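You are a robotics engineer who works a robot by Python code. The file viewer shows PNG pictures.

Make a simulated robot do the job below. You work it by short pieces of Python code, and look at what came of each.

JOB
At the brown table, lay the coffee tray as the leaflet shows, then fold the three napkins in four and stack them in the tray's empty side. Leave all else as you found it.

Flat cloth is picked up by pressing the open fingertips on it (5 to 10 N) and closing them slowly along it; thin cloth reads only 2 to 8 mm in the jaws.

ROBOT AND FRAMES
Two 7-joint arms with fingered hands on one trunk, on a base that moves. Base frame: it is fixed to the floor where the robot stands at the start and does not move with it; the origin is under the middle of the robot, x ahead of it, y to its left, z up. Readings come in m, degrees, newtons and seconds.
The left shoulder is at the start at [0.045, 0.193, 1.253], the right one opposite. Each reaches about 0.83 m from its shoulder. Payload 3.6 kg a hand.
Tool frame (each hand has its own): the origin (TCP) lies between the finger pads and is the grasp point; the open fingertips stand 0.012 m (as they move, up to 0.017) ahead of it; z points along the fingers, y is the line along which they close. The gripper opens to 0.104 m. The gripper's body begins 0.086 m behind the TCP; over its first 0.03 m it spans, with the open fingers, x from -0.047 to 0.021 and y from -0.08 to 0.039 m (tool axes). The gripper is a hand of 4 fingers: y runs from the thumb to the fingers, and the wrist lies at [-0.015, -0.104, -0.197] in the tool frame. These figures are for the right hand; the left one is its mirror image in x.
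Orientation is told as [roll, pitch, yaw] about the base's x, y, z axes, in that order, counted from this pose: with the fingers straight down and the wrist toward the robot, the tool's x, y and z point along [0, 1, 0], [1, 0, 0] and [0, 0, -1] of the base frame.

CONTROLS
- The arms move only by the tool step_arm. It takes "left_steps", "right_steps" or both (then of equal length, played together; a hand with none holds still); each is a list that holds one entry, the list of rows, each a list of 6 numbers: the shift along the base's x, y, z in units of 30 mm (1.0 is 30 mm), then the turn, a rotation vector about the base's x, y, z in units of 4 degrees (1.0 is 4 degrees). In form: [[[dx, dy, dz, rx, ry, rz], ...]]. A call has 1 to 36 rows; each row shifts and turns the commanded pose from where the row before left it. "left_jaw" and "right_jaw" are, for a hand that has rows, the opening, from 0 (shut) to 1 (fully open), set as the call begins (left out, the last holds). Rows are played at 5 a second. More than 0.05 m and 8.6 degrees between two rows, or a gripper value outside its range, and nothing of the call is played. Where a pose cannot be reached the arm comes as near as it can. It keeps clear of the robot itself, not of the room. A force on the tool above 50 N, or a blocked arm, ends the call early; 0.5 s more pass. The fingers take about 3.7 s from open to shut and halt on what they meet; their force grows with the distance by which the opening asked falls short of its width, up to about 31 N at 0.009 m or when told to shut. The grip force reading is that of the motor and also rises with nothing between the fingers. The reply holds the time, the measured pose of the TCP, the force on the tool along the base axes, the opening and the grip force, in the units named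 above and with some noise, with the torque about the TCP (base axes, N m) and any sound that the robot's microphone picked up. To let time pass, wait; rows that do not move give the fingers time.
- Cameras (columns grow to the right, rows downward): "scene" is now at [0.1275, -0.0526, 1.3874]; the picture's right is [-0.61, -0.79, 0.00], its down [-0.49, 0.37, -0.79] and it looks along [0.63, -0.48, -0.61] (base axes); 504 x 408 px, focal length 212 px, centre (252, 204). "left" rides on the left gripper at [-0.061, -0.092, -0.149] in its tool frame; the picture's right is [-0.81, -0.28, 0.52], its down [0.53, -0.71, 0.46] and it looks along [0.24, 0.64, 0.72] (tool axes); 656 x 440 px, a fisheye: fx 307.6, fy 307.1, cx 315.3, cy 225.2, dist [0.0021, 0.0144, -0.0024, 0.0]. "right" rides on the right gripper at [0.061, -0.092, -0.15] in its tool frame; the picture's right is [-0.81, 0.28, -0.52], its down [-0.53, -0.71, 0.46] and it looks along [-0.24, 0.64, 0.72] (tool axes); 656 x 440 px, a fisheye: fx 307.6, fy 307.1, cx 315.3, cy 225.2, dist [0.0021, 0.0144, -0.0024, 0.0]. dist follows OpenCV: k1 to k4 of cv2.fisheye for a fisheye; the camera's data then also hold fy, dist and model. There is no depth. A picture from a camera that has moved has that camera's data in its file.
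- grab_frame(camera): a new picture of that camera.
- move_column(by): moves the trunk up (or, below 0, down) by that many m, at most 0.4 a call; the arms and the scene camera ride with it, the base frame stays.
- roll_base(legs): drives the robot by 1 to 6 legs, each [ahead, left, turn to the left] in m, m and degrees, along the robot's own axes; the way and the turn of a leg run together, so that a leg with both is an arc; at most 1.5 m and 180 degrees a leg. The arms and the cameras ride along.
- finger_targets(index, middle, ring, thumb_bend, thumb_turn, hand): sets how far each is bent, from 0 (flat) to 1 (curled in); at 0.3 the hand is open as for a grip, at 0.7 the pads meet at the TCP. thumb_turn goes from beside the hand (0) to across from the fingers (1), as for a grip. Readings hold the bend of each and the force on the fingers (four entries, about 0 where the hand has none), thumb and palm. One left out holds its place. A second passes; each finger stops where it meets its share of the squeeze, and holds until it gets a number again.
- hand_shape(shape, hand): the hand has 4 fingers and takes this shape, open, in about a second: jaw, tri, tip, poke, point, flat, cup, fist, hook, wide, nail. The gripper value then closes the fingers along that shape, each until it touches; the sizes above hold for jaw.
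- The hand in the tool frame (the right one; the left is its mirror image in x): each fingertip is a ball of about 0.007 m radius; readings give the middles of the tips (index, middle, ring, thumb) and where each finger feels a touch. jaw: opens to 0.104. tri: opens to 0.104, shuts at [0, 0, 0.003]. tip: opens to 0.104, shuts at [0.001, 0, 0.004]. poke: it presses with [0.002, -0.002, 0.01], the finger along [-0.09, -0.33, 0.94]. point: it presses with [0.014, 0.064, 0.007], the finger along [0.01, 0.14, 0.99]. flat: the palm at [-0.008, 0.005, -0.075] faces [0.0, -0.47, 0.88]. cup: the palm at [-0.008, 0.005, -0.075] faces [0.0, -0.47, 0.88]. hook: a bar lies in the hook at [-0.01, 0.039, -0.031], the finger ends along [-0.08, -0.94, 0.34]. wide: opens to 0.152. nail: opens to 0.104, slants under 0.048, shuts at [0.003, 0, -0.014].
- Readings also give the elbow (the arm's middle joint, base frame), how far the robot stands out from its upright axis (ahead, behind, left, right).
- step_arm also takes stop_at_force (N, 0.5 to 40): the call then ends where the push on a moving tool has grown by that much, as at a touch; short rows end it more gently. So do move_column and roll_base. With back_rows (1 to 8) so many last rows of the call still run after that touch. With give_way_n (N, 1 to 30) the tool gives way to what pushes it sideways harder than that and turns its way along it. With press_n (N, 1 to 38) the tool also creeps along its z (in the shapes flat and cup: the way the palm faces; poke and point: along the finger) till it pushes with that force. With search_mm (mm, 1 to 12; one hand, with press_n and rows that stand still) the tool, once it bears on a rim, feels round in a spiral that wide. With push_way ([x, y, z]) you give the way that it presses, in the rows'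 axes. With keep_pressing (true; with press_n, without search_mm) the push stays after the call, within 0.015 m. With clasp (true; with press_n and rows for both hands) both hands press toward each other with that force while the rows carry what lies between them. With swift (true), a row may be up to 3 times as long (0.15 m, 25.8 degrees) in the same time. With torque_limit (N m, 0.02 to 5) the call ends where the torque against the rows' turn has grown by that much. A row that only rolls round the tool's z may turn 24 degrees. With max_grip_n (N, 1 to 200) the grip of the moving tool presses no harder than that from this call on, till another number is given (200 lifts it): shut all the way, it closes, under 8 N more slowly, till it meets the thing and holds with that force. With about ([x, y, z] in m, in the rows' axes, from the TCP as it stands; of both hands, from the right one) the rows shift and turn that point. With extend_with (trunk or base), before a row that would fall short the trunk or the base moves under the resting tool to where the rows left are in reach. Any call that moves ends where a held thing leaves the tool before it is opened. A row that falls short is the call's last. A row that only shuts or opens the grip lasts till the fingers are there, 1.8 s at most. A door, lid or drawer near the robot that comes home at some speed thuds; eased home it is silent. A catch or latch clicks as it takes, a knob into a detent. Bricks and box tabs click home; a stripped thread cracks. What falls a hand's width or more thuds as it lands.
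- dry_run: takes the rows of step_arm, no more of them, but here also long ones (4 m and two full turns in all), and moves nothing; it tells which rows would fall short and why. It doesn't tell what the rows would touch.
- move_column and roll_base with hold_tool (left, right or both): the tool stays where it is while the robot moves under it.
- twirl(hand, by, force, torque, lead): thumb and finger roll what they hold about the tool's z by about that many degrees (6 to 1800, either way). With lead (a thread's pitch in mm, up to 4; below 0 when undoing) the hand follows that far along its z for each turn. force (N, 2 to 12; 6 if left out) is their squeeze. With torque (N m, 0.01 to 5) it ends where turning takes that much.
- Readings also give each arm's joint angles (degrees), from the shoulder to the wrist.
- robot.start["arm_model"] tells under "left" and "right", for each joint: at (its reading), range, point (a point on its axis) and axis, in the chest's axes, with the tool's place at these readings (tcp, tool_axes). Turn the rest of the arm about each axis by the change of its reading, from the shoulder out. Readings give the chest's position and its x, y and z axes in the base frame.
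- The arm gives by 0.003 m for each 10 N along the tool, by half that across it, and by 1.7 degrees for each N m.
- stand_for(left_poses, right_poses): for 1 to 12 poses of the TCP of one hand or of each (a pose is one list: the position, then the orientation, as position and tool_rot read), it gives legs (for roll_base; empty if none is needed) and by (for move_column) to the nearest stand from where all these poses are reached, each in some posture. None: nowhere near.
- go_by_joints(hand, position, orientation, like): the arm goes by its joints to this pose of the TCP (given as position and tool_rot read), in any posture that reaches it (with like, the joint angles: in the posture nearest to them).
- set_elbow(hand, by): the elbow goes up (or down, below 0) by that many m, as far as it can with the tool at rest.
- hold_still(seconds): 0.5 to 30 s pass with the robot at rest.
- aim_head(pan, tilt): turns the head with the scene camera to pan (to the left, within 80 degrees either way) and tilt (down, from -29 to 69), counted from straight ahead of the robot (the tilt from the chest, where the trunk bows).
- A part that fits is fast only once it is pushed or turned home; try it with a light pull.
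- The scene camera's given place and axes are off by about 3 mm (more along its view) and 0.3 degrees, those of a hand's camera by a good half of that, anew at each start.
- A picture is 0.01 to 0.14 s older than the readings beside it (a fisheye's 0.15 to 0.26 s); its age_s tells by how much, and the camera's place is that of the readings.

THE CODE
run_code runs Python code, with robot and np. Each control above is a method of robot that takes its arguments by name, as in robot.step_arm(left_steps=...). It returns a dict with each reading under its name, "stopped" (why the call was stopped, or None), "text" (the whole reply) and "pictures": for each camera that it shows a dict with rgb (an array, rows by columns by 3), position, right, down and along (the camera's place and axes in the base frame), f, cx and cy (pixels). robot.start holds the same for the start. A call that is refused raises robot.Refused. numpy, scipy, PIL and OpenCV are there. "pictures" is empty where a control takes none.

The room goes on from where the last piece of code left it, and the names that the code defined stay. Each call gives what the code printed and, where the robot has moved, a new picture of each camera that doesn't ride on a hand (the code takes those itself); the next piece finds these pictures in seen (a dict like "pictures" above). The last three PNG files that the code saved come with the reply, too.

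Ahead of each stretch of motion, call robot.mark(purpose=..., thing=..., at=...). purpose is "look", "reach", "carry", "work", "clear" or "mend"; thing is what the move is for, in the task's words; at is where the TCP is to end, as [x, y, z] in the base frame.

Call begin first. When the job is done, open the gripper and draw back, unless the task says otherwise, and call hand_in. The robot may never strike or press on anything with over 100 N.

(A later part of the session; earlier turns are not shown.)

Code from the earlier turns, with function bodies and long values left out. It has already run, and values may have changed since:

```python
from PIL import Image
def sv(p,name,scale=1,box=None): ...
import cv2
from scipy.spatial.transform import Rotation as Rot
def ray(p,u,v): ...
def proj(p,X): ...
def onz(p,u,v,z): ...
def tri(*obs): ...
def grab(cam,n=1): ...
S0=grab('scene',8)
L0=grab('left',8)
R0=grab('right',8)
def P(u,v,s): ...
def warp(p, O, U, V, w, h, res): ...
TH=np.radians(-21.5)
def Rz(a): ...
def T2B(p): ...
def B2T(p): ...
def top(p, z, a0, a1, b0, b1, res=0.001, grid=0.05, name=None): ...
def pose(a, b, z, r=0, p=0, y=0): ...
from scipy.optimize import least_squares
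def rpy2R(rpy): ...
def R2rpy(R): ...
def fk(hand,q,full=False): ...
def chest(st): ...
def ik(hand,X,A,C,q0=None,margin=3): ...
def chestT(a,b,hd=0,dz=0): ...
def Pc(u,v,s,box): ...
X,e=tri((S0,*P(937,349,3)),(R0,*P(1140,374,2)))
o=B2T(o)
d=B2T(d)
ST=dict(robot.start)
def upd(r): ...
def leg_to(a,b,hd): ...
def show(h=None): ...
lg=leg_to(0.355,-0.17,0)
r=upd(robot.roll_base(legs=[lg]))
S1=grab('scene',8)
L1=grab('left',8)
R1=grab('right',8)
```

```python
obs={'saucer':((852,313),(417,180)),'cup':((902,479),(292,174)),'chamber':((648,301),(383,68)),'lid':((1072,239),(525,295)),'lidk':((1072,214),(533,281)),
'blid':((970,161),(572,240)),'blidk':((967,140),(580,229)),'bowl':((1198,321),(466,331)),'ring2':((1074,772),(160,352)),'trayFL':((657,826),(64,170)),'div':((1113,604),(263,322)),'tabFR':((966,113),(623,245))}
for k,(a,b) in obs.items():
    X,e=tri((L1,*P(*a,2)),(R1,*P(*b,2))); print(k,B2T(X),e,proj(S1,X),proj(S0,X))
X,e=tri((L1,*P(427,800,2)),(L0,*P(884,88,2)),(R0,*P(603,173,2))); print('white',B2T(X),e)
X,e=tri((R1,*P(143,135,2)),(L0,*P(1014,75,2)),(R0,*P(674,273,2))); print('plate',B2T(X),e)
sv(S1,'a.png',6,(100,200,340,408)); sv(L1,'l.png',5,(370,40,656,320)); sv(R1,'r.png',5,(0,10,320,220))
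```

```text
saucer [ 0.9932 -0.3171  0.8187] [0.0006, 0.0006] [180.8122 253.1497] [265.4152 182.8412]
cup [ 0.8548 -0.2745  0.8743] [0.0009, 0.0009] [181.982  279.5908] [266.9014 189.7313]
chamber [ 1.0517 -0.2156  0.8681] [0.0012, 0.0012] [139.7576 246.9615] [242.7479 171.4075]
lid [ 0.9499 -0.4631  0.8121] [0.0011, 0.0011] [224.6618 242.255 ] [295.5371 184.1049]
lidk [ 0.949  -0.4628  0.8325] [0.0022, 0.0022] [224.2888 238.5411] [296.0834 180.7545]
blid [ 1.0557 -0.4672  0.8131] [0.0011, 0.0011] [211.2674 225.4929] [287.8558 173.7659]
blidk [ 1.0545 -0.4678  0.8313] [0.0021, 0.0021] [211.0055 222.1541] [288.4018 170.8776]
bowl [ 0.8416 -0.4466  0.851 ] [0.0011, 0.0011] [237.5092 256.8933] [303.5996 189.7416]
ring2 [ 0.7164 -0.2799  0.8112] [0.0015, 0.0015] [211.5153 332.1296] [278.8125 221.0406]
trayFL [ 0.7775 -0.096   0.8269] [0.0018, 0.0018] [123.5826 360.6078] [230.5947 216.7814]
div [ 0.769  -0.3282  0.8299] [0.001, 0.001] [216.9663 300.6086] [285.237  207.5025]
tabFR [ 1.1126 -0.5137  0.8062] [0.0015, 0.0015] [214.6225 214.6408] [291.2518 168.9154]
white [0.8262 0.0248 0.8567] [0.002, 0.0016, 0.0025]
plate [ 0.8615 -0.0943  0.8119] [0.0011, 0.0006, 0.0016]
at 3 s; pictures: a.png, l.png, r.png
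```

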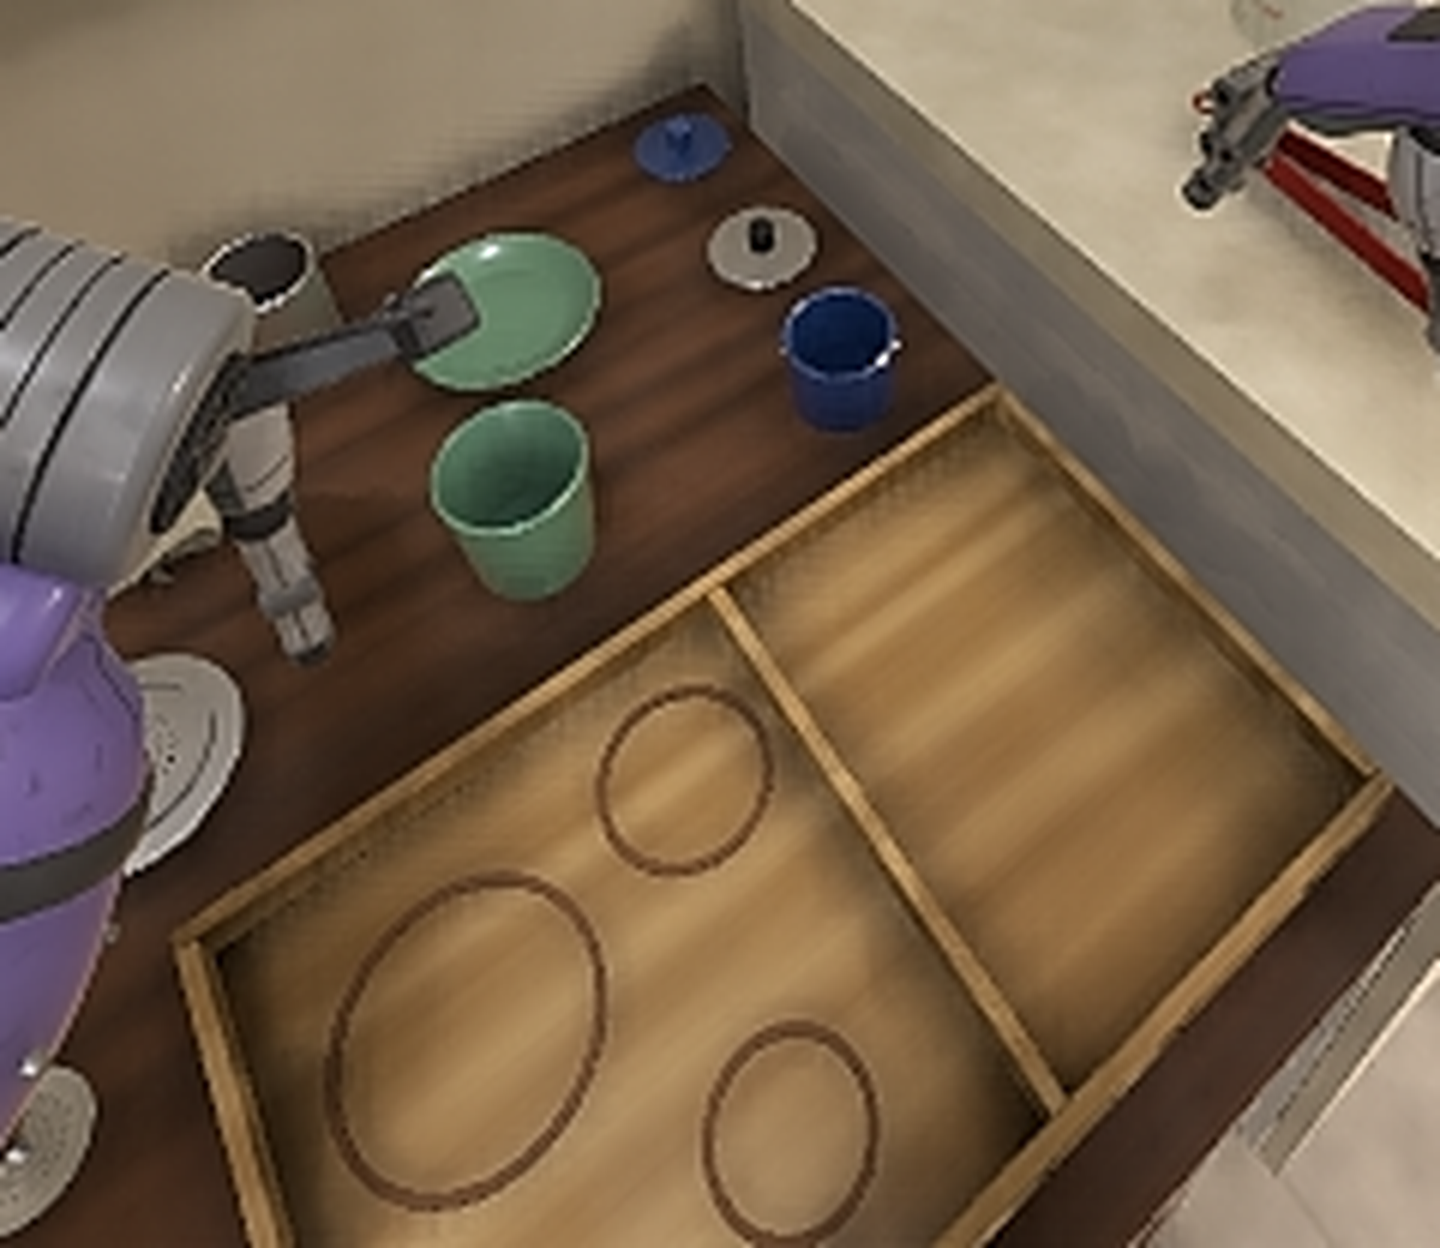

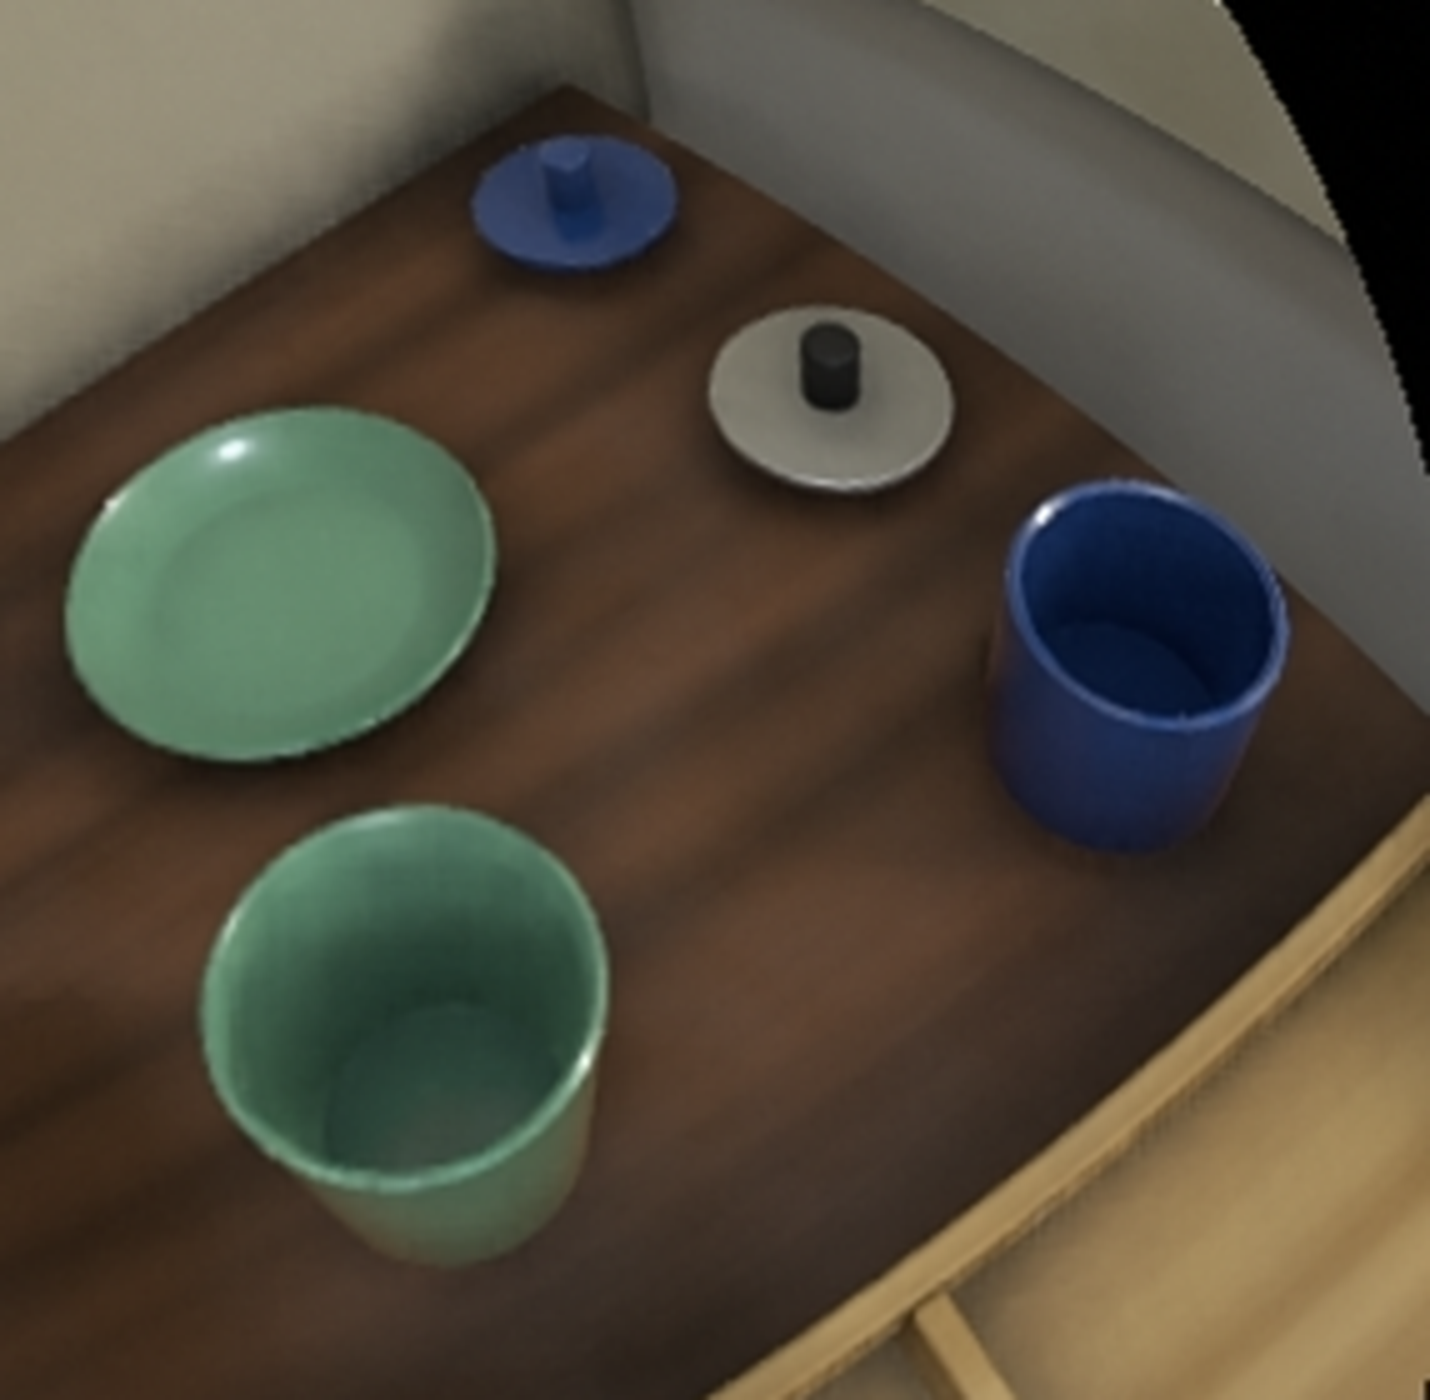

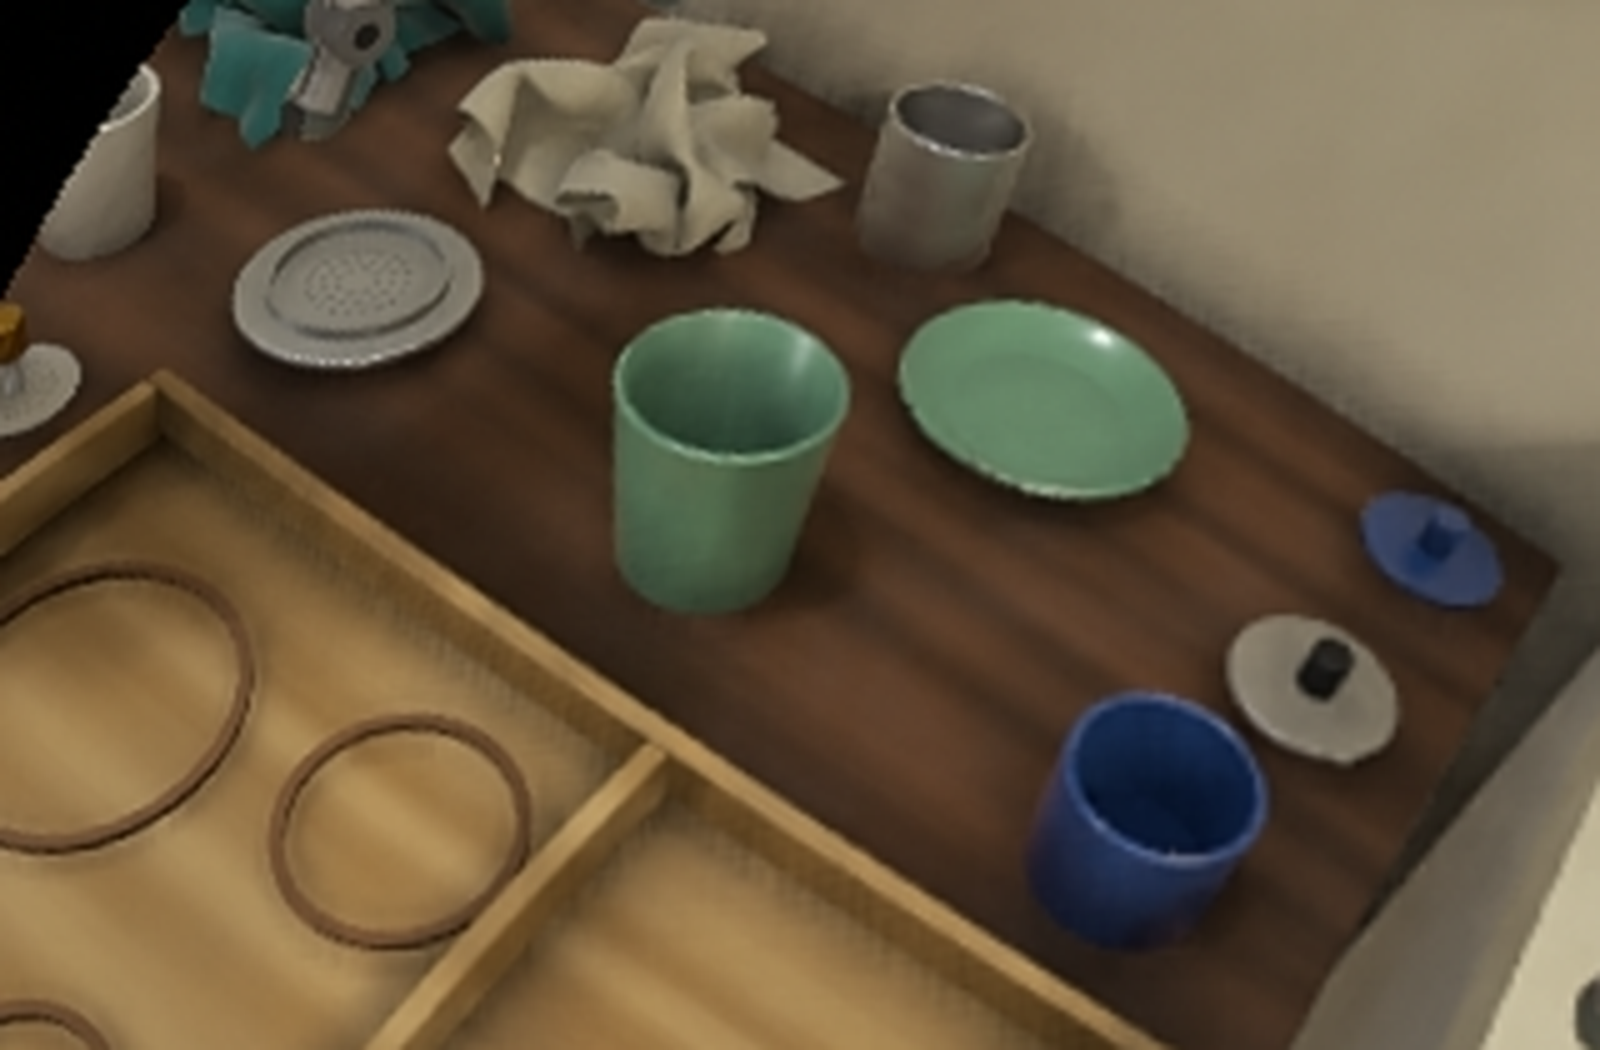

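```python
CORR={'scene':np.zeros(6),'left':np.zeros(6),'right':np.zeros(6)}
def camT(p,cam,c=None):
    c=CORR[cam] if c is None else c
    A=Rz(-TH)@np.array([p['right'],p['down'],p['along']],float).T
    u,_,vt=np.linalg.svd(A); A=u@vt
    q=dict(p); q['position']=B2T(p['position'])+A@c[:3]
    A=A@Rot.from_rotvec(c[3:]).as_matrix()
    q['right'],q['down'],q['along']=A.T; q['raw']=p; q['cam']=cam
    return q
RAW={'S0':(S0,'scene'),'S1':(S1,'scene'),'L0':(L0,'left'),'L1':(L1,'left'),'R0':(R0,'right'),'R1':(R1,'right')}
PO={}
def add(v,d,s,box=(0,0)):
    for k,uv in d.items(): PO.setdefault(k,[]).append((v,Pc(*uv,s,box)))
add('L1',{k:v[0] for k,v in obs.items()},2); add('R1',{k:v[1] for k,v in obs.items()},2)
add('L1',{'white':(427,800)},2); add('R1',{'plate':(143,135)},2)
add('S1',dict(saucer=(502,311),cup=(511,468),lid=(762,247),lidk=(762,224),blid=(683,147),bowl=(839,333),ring2=(685,779),trayFL=(175,938),div=(714,590),tabFR=(706,85),ring1=(466,1040),ring3=(790,1136)),6,(100,200))
add('S0',dict(saucer=(1066,159),cup=(1078,206),chamber=(907,80),lid=(1278,170),blid=(1225,95),bowl=(1335,208),ring2=(1162,426),ring1=(1001,495),ring3=(1203,594),trayFL=(830,393),div=(1207,330),tabFR=(1250,65),white=(597,336),plate=(796,325),press=(731,470)),7,(115,160))
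add('L0',dict(white=(884,88),plate=(1014,75),ring1=(1213,177),trayFL=(1064,105),press=(1005,171),brass=(1001,140)),2)
add('R0',dict(white=(603,173),plate=(674,273),trayFL=(645,286),ring3=(633,524),press=(574,262),brass=(589,241)),2)
names=list(PO); cams=['scene','left','right']
SIG={'scene':np.array([.002,.002,.004,.004,.004,.004]),'left':np.array([.0012,.0012,.002,.0025,.0025,.0025]),'right':np.array([.0012,.0012,.002,.0025,.0025,.0025])}
X0=np.array([tri(*[(camT(*RAW[v]),*uv) for v,uv in PO[k]])[0] for k in names])
def res(x):
    cc={c:x[6*i:6*i+6] for i,c in enumerate(cams)}; V={v:camT(p,c,cc[c]) for v,(p,c) in RAW.items()}; X=x[18:].reshape(-1,3)
    out=[(proj(V[v],X[i])-uv)/0.5 for i,k in enumerate(names) for v,uv in PO[k]]
    return np.concatenate(out+[cc[c]/SIG[c] for c in cams])
s=least_squares(res,np.r_[np.zeros(18),X0.ravel()],loss='soft_l1',x_scale=0.001)
for i,c in enumerate(cams): CORR[c]=s.x[6*i:6*i+6]; print(c,CORR[c])
PT=dict(zip(names,s.x[18:].reshape(-1,3)))
for k in names: print(k,PT[k])
print(np.sqrt(np.mean(s.fun[:-18]**2))*0.5)
```

```text
scene [-0.0011  0.0007 -0.004  -0.0013 -0.0059 -0.0026]
left [ 0.0008 -0.     -0.0006 -0.0002  0.0003 -0.0028]
right [ 0.0005 -0.0005  0.001   0.0008  0.0043  0.0004]
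saucer [ 0.9947 -0.3187  0.8185]
cup [ 0.8552 -0.2761  0.8748]
chamber [ 1.0557 -0.2161  0.8662]
lid [ 0.9511 -0.4649  0.8127]
lidk [ 0.9511 -0.4654  0.8327]
blid [ 1.0576 -0.4693  0.8134]
blidk [ 1.057  -0.4699  0.8316]
bowl [ 0.8422 -0.4481  0.852 ]
ring2 [ 0.7171 -0.282   0.8126]
trayFL [ 0.7771 -0.1009  0.8309]
div [ 0.7695 -0.3298  0.8314]
tabFR [ 1.1149 -0.5161  0.8063]
white [0.826  0.0232 0.8583]
plate [ 0.8649 -0.0957  0.8118]
ring1 [ 0.6874 -0.1748  0.8128]
ring3 [ 0.5932 -0.2547  0.8114]
press [ 0.7519 -0.0377  0.8073]
brass [ 0.7501 -0.038   0.837 ]
0.2760246497425268
at 3 s; pictures: none, as the robot has not moved
```

```python
from scipy.ndimage import map_coordinates, gaussian_filter
V={v:camT(p,c) for v,(p,c) in RAW.items()}
def circ(c,r,n=72):
    t=np.arange(n)*2*np.pi/n
    return np.stack([c[0]+r*np.cos(t),c[1]+r*np.sin(t),np.full(n,c[2])],1)
def samp(p,uv):
    im=p['rgb'].astype(float)
    return np.stack([map_coordinates(im[...,k],[uv[...,1],uv[...,0]],order=1,mode='nearest') for k in range(3)],-1)
def edges(p,c,r,w=2.5,n=72,thr=8,ridge=0):
    a=proj(p,circ(c,r,n)); t=np.roll(a,-1,0)-np.roll(a,1,0); nn=np.stack([t[:,1],-t[:,0]],1); nn/=np.linalg.norm(nn,axis=1)[:,None]
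    s=np.arange(-w,w+.01,0.1); uv=a[:,None]+s[None,:,None]*nn[:,None]
    if ridge:
        g=ridge*(samp(p,uv).mean(-1)*2-samp(p,uv+2*nn[:,None]).mean(-1)-samp(p,uv-2*nn[:,None]).mean(-1))
    else:
        g=np.linalg.norm(samp(p,uv+0.8*nn[:,None])-samp(p,uv-0.8*nn[:,None]),axis=-1)
    i=g.argmax(1); ok=(g.max(1)>thr)&(i>0)&(i<len(s)-1)
    H,W=p['rgb'].shape[:2]; ok&=(a[:,0]>3)&(a[:,0]<W-4)&(a[:,1]>3)&(a[:,1]<H-4)
    return uv[np.arange(n),i][ok]
def cdist(p,c,r,E):
    a=proj(p,circ(c,r,240)); d=np.linalg.norm(E[:,None]-a[None],axis=-1); i=d.argmin(1)
    t=a[(i+1)%240]-a[i-1]; nn=np.stack([t[:,1],-t[:,0]],1); nn/=np.linalg.norm(nn,axis=1)[:,None]
    return ((E-a[i])*nn).sum(1)
def fitc(views,c,r,ws=(4,2.5,1.5),fixz=False,fixr=False,ridge=0):
    x=np.r_[c,r].astype(float); x00=x.copy()
    for w in ws:
        Es=[edges(p,x[:3],x[3],w,ridge=ridge) for p in views]
        def f(y): return np.concatenate([cdist(p,y[:3],y[3],E) for p,E in zip(views,Es) if len(E)]+[[(y[2]-x00[2])*(1e5 if fixz else 1),(y[3]-x00[3])*(1e5 if fixr else 1)]])
        s=least_squares(f,x,loss='cauchy',f_scale=0.4,x_scale=0.001,diff_step=1e-5); x=s.x
    return x,float(np.median(np.abs(s.fun)))
def draw(p,items,name,scale=4,box=None,pts=()):
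    H,W=p['rgb'].shape[:2]; box=box or (0,0,W,H)
    im=np.array(Image.fromarray(p['rgb']).crop(box).resize((int((box[2]-box[0])*scale),int((box[3]-box[1])*scale)),Image.BICUBIC))
    for x in items:
        for q in proj(p,circ(x[:3],x[3],48)):
            cv2.circle(im,(int(round((q[0]-box[0]+.5)*scale-.5)),int(round((q[1]-box[1]+.5)*scale-.5))),1,(255,0,0),-1)
    for X in pts:
        q=proj(p,X); cv2.drawMarker(im,(int(round((q[0]-box[0]+.5)*scale-.5)),int(round((q[1]-box[1]+.5)*scale-.5))),(255,255,0),0,10,1)
    if name: Image.fromarray(im).save(name)
    return im
CI={}
for k,r,vs,rd in [('saucer',0.051,'L1 R1 S1',0),('cup',0.035,'L1 R1 S1',0),('chamber',0.026,'L1 R1',0),('lid',0.031,'L1 R1 S1',0),('blid',0.028,'L1 R1 S1',0),('bowl',0.028,'L1 R1 S1',0),('white',0.027,'L1 L0 R0',0),('plate',0.045,'R1 L0 R0',0),('press',0.022,'L0 R0 S0',0),
                ('ring1',0.049,'R1 S1 L0 S0',-1),('ring2',0.035,'R1 S1 L1',-1),('ring3',0.03,'R0 S1 R1 S0',-1)]:
    CI[k],e=fitc([V[v] for v in vs.split()],PT[k],r,ridge=rd); print(k,CI[k],round(e,2))
draw(V['L1'],CI.values(),'l.png',3,(170,40,656,440)); draw(V['R1'],CI.values(),'r.png',5,(0,10,320,280));
```

```text
saucer [ 0.9967 -0.3187  0.8216  0.0558] 0.2
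cup [ 0.8566 -0.276   0.876   0.0347] 0.21
chamber [ 1.0569 -0.2161  0.8667  0.026 ] 0.2
lid [ 0.951  -0.4648  0.8148  0.032 ] 0.18
blid [ 1.0576 -0.4688  0.8157  0.031 ] 0.19
bowl [ 0.8418 -0.4481  0.8537  0.0267] 0.21
white [0.8272 0.0246 0.8606 0.0257] 0.34
plate [ 0.8644 -0.0954  0.8135  0.0461] 0.3
press [ 0.7523 -0.0374  0.8082  0.023 ] 0.11
ring1 [ 0.6899 -0.1766  0.8116  0.0476] 0.23
ring2 [ 0.7177 -0.2811  0.8112  0.0347] 0.32
ring3 [ 0.5941 -0.2545  0.8099  0.0289] 0.29
at 3 s; pictures: l.png, r.png
```

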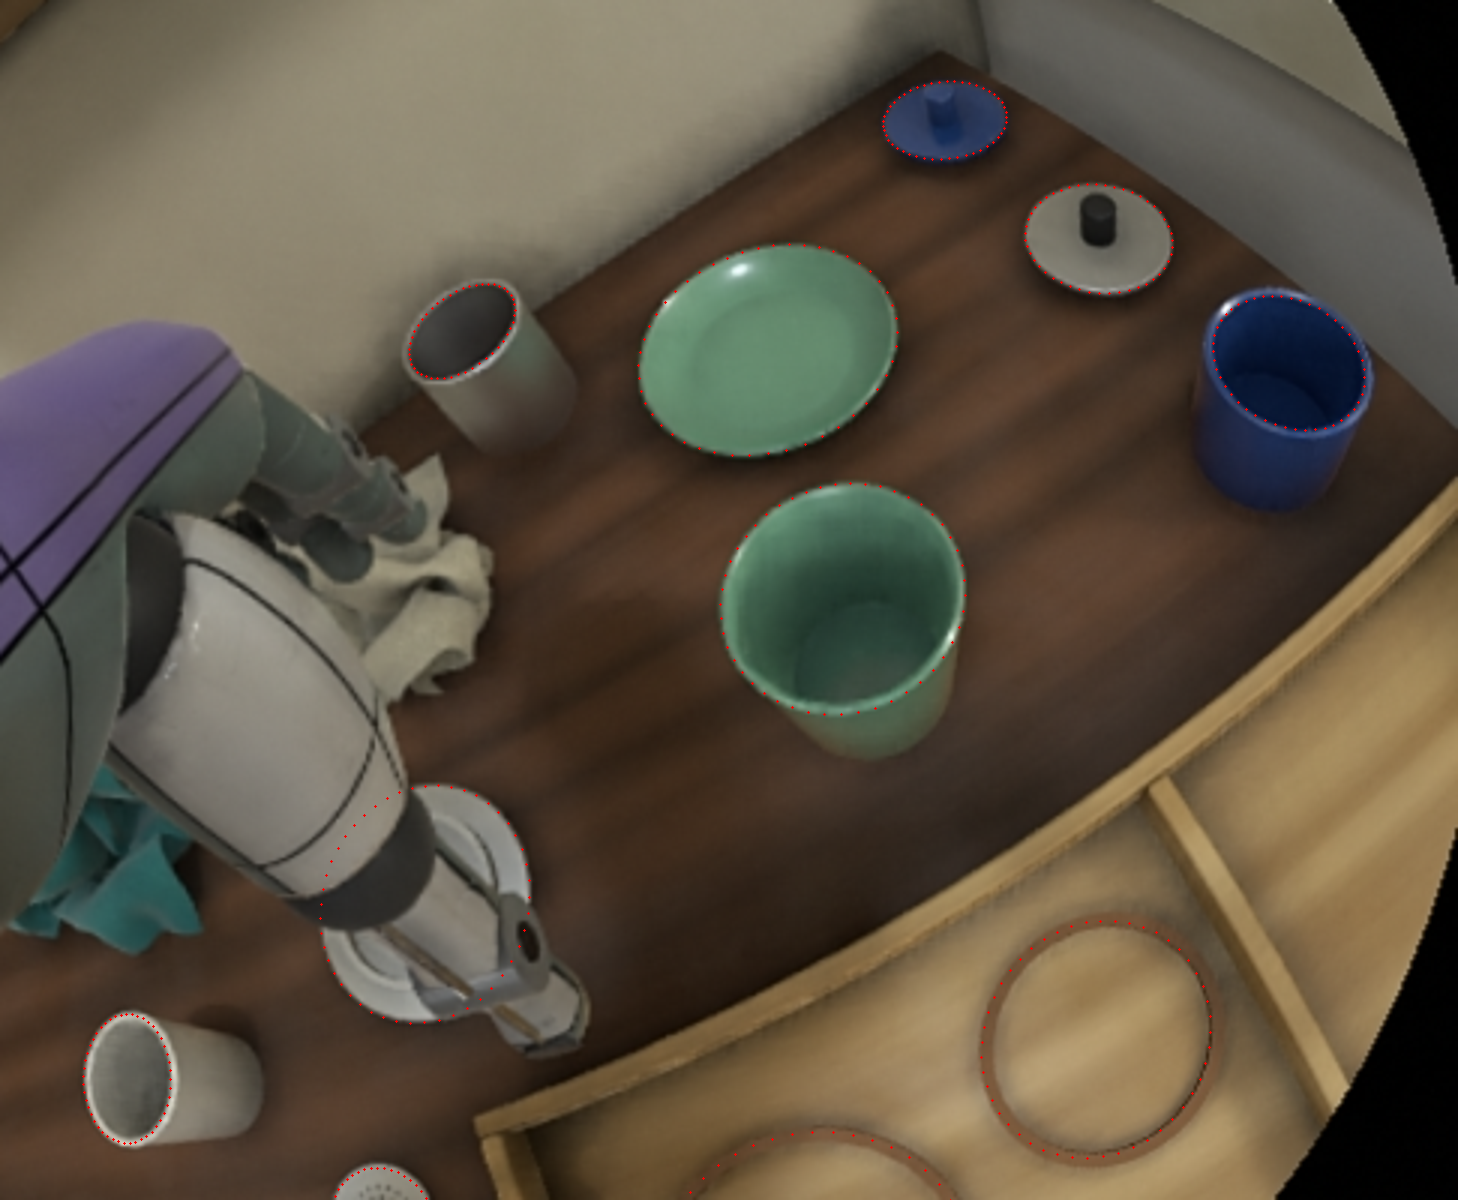

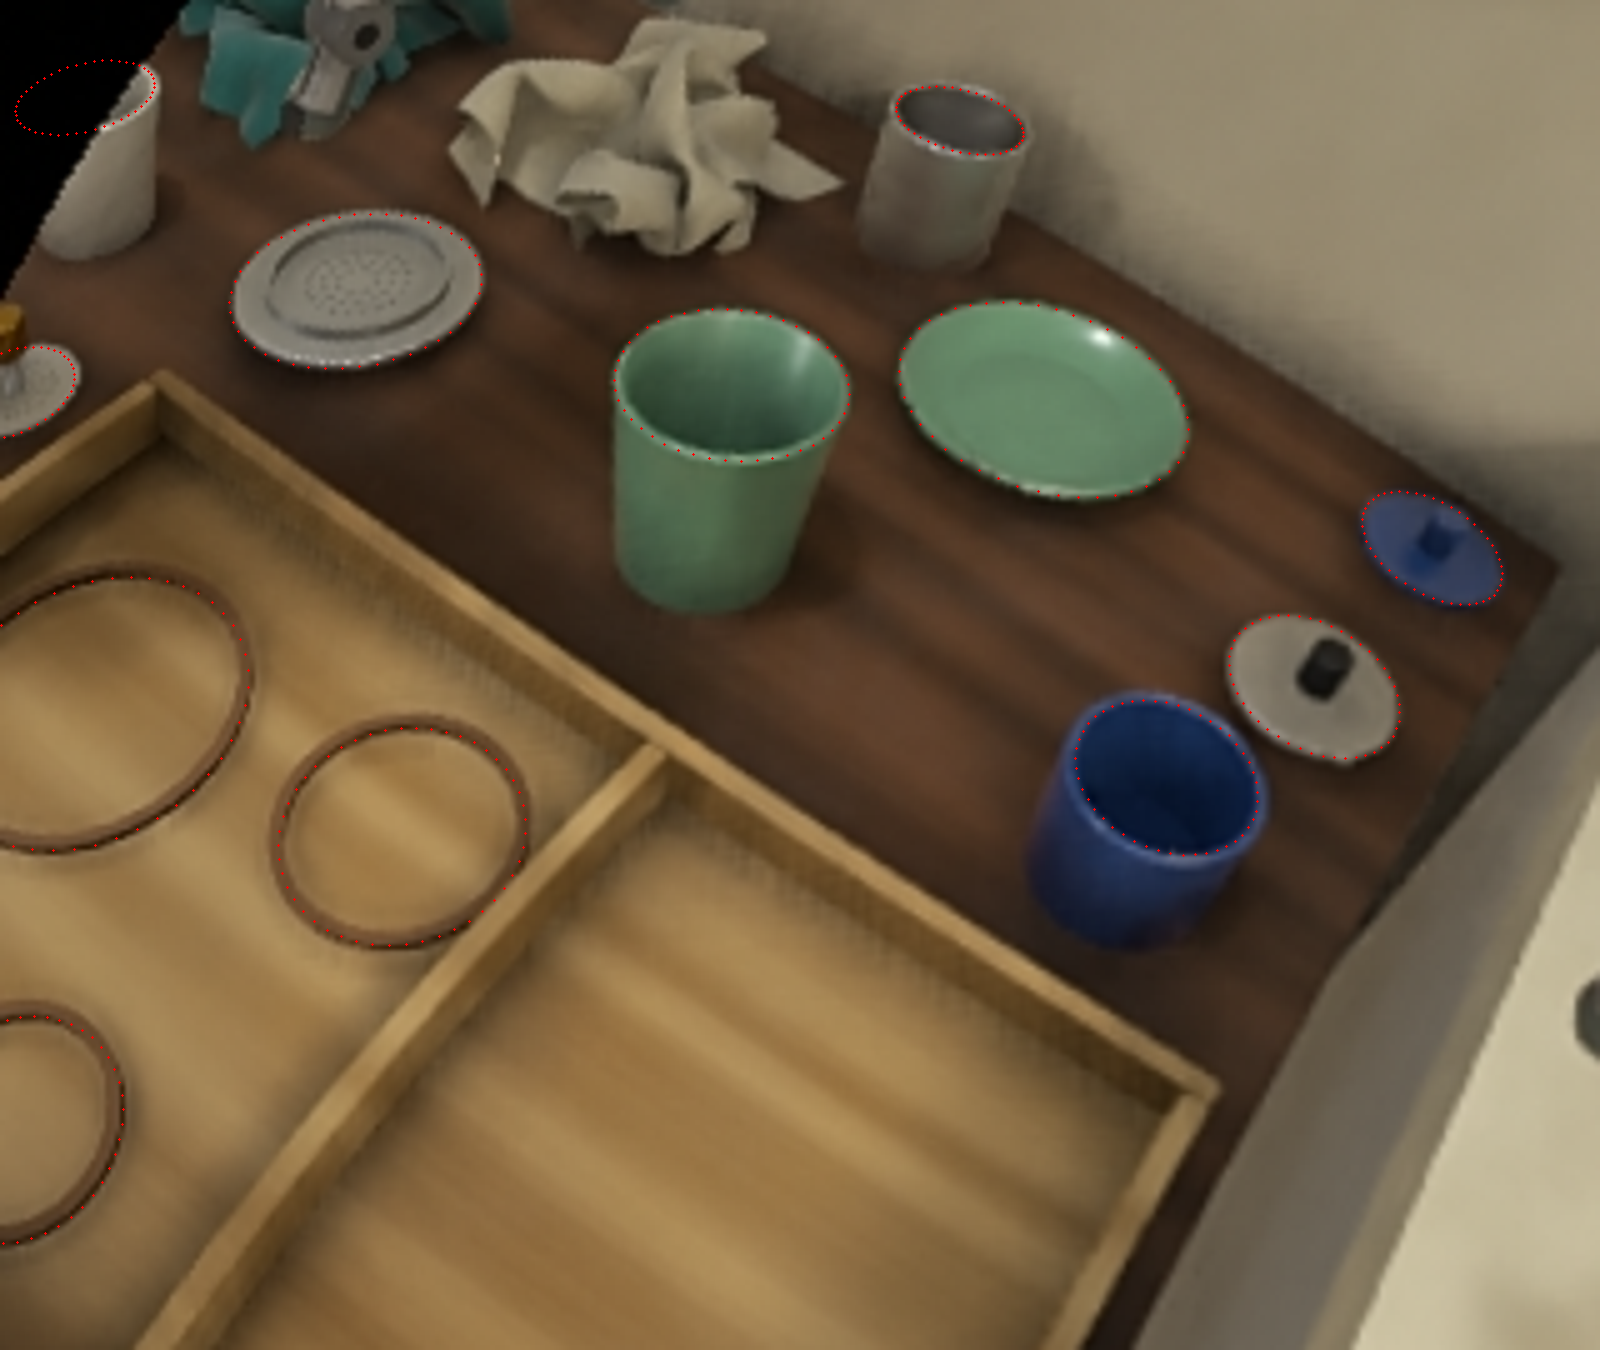

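```python
from scipy.spatial.transform import Slerp
RT=Rz(TH)
def cur(h):
    return B2T(ST[h+'_position']), RT.T@rpy2R(ST[h+'_tool_rot'])
def asR(o): 
    o=np.asarray(o,float); return o if o.shape==(3,3) else rpy2R(o)
def dense(h,wps,blend=0.04,start=None):
    p0,R0_=start or cur(h); Ps=[p0]; Rs=[R0_]
    for w in wps:
        Ps.append(np.array(w[0],float)); Rs.append(Rs[-1] if len(w)<2 or w[1] is None else asR(w[1]))
    n=len(Ps); out=[]; par=[]
    L=[np.linalg.norm(Ps[i+1]-Ps[i]) for i in range(n-1)]
    fr=[(0,0)]*n
    for i in range(1,n-1):
        bl=wps[i-1][2] if len(wps[i-1])>2 else blend
        fr[i]=(min(0.5,bl/max(L[i-1],1e-6)),min(0.5,bl/max(L[i],1e-6)))
    for i in range(n-1):
        for t in np.linspace(fr[i][1],1-fr[i+1][0],30): out.append(Ps[i]+(Ps[i+1]-Ps[i])*t); par.append(i+t)
        if i<n-2:
            f0,f1=fr[i+1]; A=Ps[i+1]+(Ps[i]-Ps[i+1])*f0; B=Ps[i+1]+(Ps[i+2]-Ps[i+1])*f1
            for t in np.linspace(0,1,20)[1:-1]:
                out.append((1-t)**2*A+2*t*(1-t)*Ps[i+1]+t*t*B); par.append(i+1-f0*(1-t)**2+f1*t*t)
    out=np.array(out); par=np.clip(par,0,n-1); sl=Slerp(np.arange(n),Rot.from_matrix(Rs))
    return out,par,sl
def timing(d,v,w,acc=0.35,vend=0.0):
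    out,par,sl=d; R=sl(par)
    ds=np.maximum(np.linalg.norm(np.diff(out,axis=0),axis=1),(R[1:]*R[:-1].inv()).magnitude()*v/np.radians(w))+1e-9
    s=np.r_[0,np.cumsum(ds)]; S=s[-1]
    ss=np.linspace(0,S,400); m=(ss[1:]+ss[:-1])/2
    vv=np.minimum(v,np.minimum(np.sqrt(2*acc*m+0.02**2),np.sqrt(2*acc*0.6*(S-m)+0.01**2)))
    t=np.r_[0,np.cumsum(np.diff(ss)/vv)]
    return s,ss,t
def sample(d,tm,N):
    out,par,sl=d; s,ss,t=tm; q=np.interp(np.linspace(0,t[-1],N+1),t,ss)
    X=np.stack([np.interp(q,s,out[:,k]) for k in range(3)],1); return X,sl(np.interp(q,s,par))
def torows(X,R):
    return np.c_[np.diff(X,axis=0)@RT.T/0.03,np.degrees((R[1:]*R[:-1].inv()).as_rotvec())@RT.T/4]
def plan(left=None,right=None,v=0.2,w=36,blend=0.04,nmin=1):
    D={h:dense(h,wp,blend) for h,wp in (('left',left),('right',right)) if wp}
    T={h:timing(d,v,w) for h,d in D.items()}
    N=max(nmin,max(int(np.ceil(t[2][-1]*5)) for t in T.values()))
    return {h:sample(D[h],T[h],N) for h in D}
def chestTT(): 
    cp,cR=chest(ST); return B2T(cp),RT.T@cR
def boxd(X,lo,hi): return np.linalg.norm(np.maximum(0,np.maximum(np.array(lo)-X,X-np.array(hi))),axis=-1)
OBST={'shelf':([0.96,-0.52,1.11],[1.13,-0.045,1.5]),'cleat':([1.09,-0.52,1.07],[1.13,-0.045,1.12]),'wall':([1.125,-2,0],[2,2,3]),'lwall':([-2,0.378,0],[2,1,3]),'counter':([0.48,-2,0],[1.13,-0.555,0.915])}
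def spheres(h,X,A):
    s=1 if h=='right' else -1
    L=[([-0.015,-0.104,-0.197],0.064),([-0.015,-0.06,-0.14],0.045),([-0.012,-0.02,-0.11],0.04),([-0.012,0.025,-0.085],0.038),([-0.012,0.04,-0.04],0.036),([0.065,-0.097,-0.16],0.028)]
    return [(X+A@(np.array(p)*[s,1,1]),r) for p,r in L]
def clear(pl):
    for h,(X,R) in pl.items():
        best={}
        for i in range(len(X)):
            for c,r in spheres(h,X[i],R[i].as_matrix()):
                for k,(lo,hi) in OBST.items():
                    d=boxd(c,lo,hi)-r
                    if d<best.get(k,(9,))[0]: best[k]=(round(float(d),3),i)
        print(h,len(X)-1,'rows; near:',{k:v for k,v in best.items() if v[0]<0.05})
    N=len(next(iter(pl.values()))[0]); m=9
    for i in range(N):
        S=[spheres(h,*((pl[h][0][i],pl[h][1][i].as_matrix()) if h in pl else cur(h))) for h in ('left','right')]
        m=min(m,min(np.linalg.norm(a-b)-r-q for a,r in S[0] for b,q in S[1]))
    print('hands apart',round(m,3))
def dry(pl):
    clear(pl)
    r=robot.dry_run(**{h+'_steps':[torows(*x)[:36].tolist()] for h,x in pl.items()}); print(r['text']); return r
def run(pl,pad=0,**kw):
    rows={h:np.r_[torows(*x),np.zeros((pad,6))] for h,x in pl.items()}; N=len(next(iter(rows.values())))
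    for i in range(0,N,36):
        r=upd(robot.step_arm(**{h+'_steps':[x[i:i+36].tolist()] for h,x in rows.items()},**kw))
        if r['stopped']: print('STOP',r['stopped']); break
    known=set(robot.start.keys())
    ex=[l for l in r['text'].split('\n') if l.split(':')[0] not in known]
    if ex: print(ex)
    return r
def go(left=None,right=None,v=0.2,w=36,blend=0.04,nmin=1,pad=0,**kw): return run(plan(left,right,v,w,blend,nmin),pad,**kw)
def still(h,n=2,**kw):
    hs=['left','right'] if h=='both' else [h]
    r=upd(robot.step_arm(**{x+'_steps':[[[0]*6]*n] for x in hs},**kw))
    known=set(robot.start.keys()); ex=[l for l in r['text'].split('\n') if l.split(':')[0] not in known]
    if ex or r['stopped']: print(ex,r['stopped'])
    return r
def mark(purpose,thing,at): robot.mark(purpose=purpose,thing=thing,at=[round(float(x),4) for x in T2B(at)])
def G(cam,n=4): return camT(grab(cam,n),cam)
def tips(h):
    X,A=cur(h); return X+np.array(ST[h+'_fingertips'])@A.T
pl=plan(left=[([0.80,0.04,0.96],[0,0,-25])],right=[([0.78,-0.40,0.98],[0,0,0]),([0.9967,-0.3167,0.885],[0,0,0])])
r=dry(pl); print(r.keys())
C=chestTT()
for h,t,o in [('left',(0.8644,-0.0954,0.82),(0,0,-20)),('left',(0.689,-0.176,0.90),(0,0,-20)),('left',(0.689,-0.176,0.90),(0,0,-45)),('left',(0.689,-0.176,1.0),(0,0,-20)),('left',(0.689,-0.176,1.0),(0,0,-45)),('left',(0.689,-0.176,1.0),(0,0,-70)),('left',(0.594,-0.2545,0.85),(0,0,-45)),('left',(0.594,-0.2545,0.85),(0,0,-80)),('right',(0.689,-0.176,0.98),(0,0,0)),('right',(0.689,-0.176,0.98),(0,0,40)),('right',(0.689,-0.176,0.98),(0,-20,40)),('right',(1.057,-0.216,0.85),(0,-20,10)),('right',(1.057,-0.469,0.83),(0,-15,-10)),('right',(0.7175,-0.281,0.88),(0,-15,0))]:
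    q,e,er=ik(h,t,rpy2R(o),C,q0=[50,20,-30,100,0,-80,20] if h=='left' else [30,20,20,100,20,-80,-20]); print(h,t,o,q.round(),round(e,1),round(er,1))
```

```text
left 15 rows; near: {}
right 15 rows; near: {'shelf': (0.009, 15)}
hands apart 0.161
every row is in reach
left fingertips at the last pose, as now bent (base frame): [[0.795, -0.303, 0.956], [0.808, -0.292, 0.955], [0.821, -0.281, 0.959], [0.719, -0.214, 0.957]]
right fingertips at the last pose, as now bent (base frame): [[0.868, -0.676, 0.881], [0.863, -0.693, 0.88], [0.856, -0.708, 0.884], [0.757, -0.639, 0.882]]
dict_keys(['stopped', 'text', 'every row is in reach', 'left fingertips at the last pose, as now bent (base frame)', 'right fingertips at the last pose, as now bent (base frame)', 'pictures'])
left (0.8644, -0.0954, 0.82) (0, 0, -20) [ 39.  18. -32.  95.  17. -67.  14.] 0.0 0.0
left (0.689, -0.176, 0.9) (0, 0, -20) [ 26.  15. -46. 133.  -3. -95.  30.] 0.0 0.0
left (0.689, -0.176, 0.9) (0, 0, -45) [ 33.  24. -45. 132.  22. -85.  14.] 0.0 0.0
left (0.689, -0.176, 1.0) (0, 0, -20) [  60.   22.  -60.  141.   23. -112.   58.] 0.8 0.2
left (0.689, -0.176, 1.0) (0, 0, -45) [  44.   16.  -39.  140.   30. -106.   18.] 0.0 0.0
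left (0.689, -0.176, 1.0) (0, 0, -70) [ 48.  20. -35. 133.  52. -99.  -3.] 0.0 0.0
left (0.594, -0.2545, 0.85) (0, 0, -45) [ 22.  16. -63. 129.  -3. -82.  21.] 0.0 0.0
left (0.594, -0.2545, 0.85) (0, 0, -80) [ 31.  20. -59. 125.  30. -77. -12.] 0.0 0.0
right (0.689, -0.176, 0.98) (0, 0, 0) [  19.  -14.  -38.  139.  -34. -110.   13.] 0.0 0.0
right (0.689, -0.176, 0.98) (0, 0, 40) [  29.    2.  -29.  140.   13. -110.   -1.] 0.0 0.0
right (0.689, -0.176, 0.98) (0, -20, 40) [ 18.  15. -26. 141.  22. -76.  -2.] 24.2 3.6
right (1.057, -0.216, 0.85) (0, -20, 10) [ 59.  -8.  -9.  48.  -3. -32.   3.] 0.0 0.0
right (1.057, -0.469, 0.83) (0, -15, -10) [ 61.   7.   8.  43.   0. -34.  -1.] 0.0 0.0
right (0.7175, -0.281, 0.88) (0, -15, 0) [ -6.  -6. -13. 136. -16. -61.   5.] 0.0 0.0
at 3 s; pictures: scene
```

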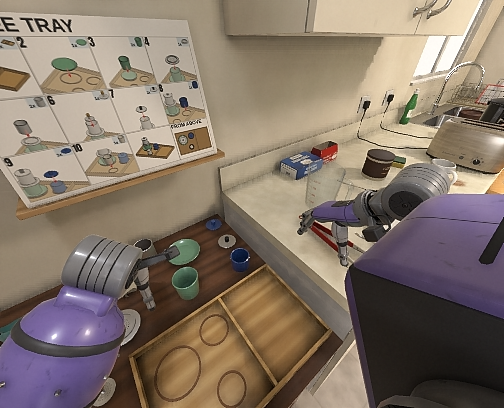

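```python
mark('reach','saucer',[0.9967,-0.3167,0.855])
upd(robot.aim_head(pan=0,tilt=42))
upd(robot.hand_shape(shape='wide',hand='right'))
pl=plan(left=[([0.80,0.02,0.96],[0,0,-30])],right=[([0.76,-0.40,0.985],[0,0,0]),([0.93,-0.355,0.90],None),([0.9967,-0.3167,0.855],[0,0,0])])
clear(pl)
run(pl,right_jaw=0.88); show(); print(tips('right'),ST['right_fingertips'])
S2=G('scene');L2=G('left');R2=G('right')
draw(R2,CI.values(),'r.png',2); draw(L2,CI.values(),'l.png',2); draw(S2,CI.values(),'a.png',3);
```

```text
left 16 rows; near: {}
right 16 rows; near: {'shelf': (0.025, 16)}
hands apart 0.148
['right hand out of reach, approached as far as the arm can: row 3 (row 3: joint 4 at its end (1 is at the shoulder); short by 0.035 m and 0.0 degrees)', "left joints allow a turn about the tool's z of: [220.0, -30.0]", "right joints allow a turn about the tool's z of: [0.0, -220.0]"]
left T [ 0.8319 -0.1636  0.957 ] [ 0.1 -0.2 -3.8] w 0.1038 gf 0.1 F [ 0.2 -0.3 -0.1] ff [0.0, 0.0, 0.0, 0.0, 0.0, 0.0] el [0.591 0.069 1.011] q [54.0, 12.9, -45.4, 112.7, 9.0, -100.1, 45.2]
right T [ 0.6642 -0.5221  1.0116] [ 0.   0.  -0.1] w 0.1337 gf 0.0 F [0. 0. 0.] ff [0.0, 0.0, 0.0, 0.0, 0.1, 0.1] el [ 0.327 -0.588  1.044] q [-4.9, 42.1, 40.9, 144.1, 55.0, -91.6, 15.0]
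base [ 0.3522 -0.1743] 0.0 chest [ 0.378  -0.172   1.2596] t 6.6 stop None
[[ 0.7369 -0.5159  1.0184]
 [ 0.7382 -0.5331  1.0168]
 [ 0.7382 -0.5494  1.0204]
 [ 0.5902 -0.5232  1.0194]] [[0.0063, 0.0727, -0.0068], [-0.0109, 0.0741, -0.0052], [-0.0272, 0.0741, -0.0088], [-0.0012, -0.074, -0.0078]]
at 7 s; pictures: scene, r.png, l.png, a.png
```

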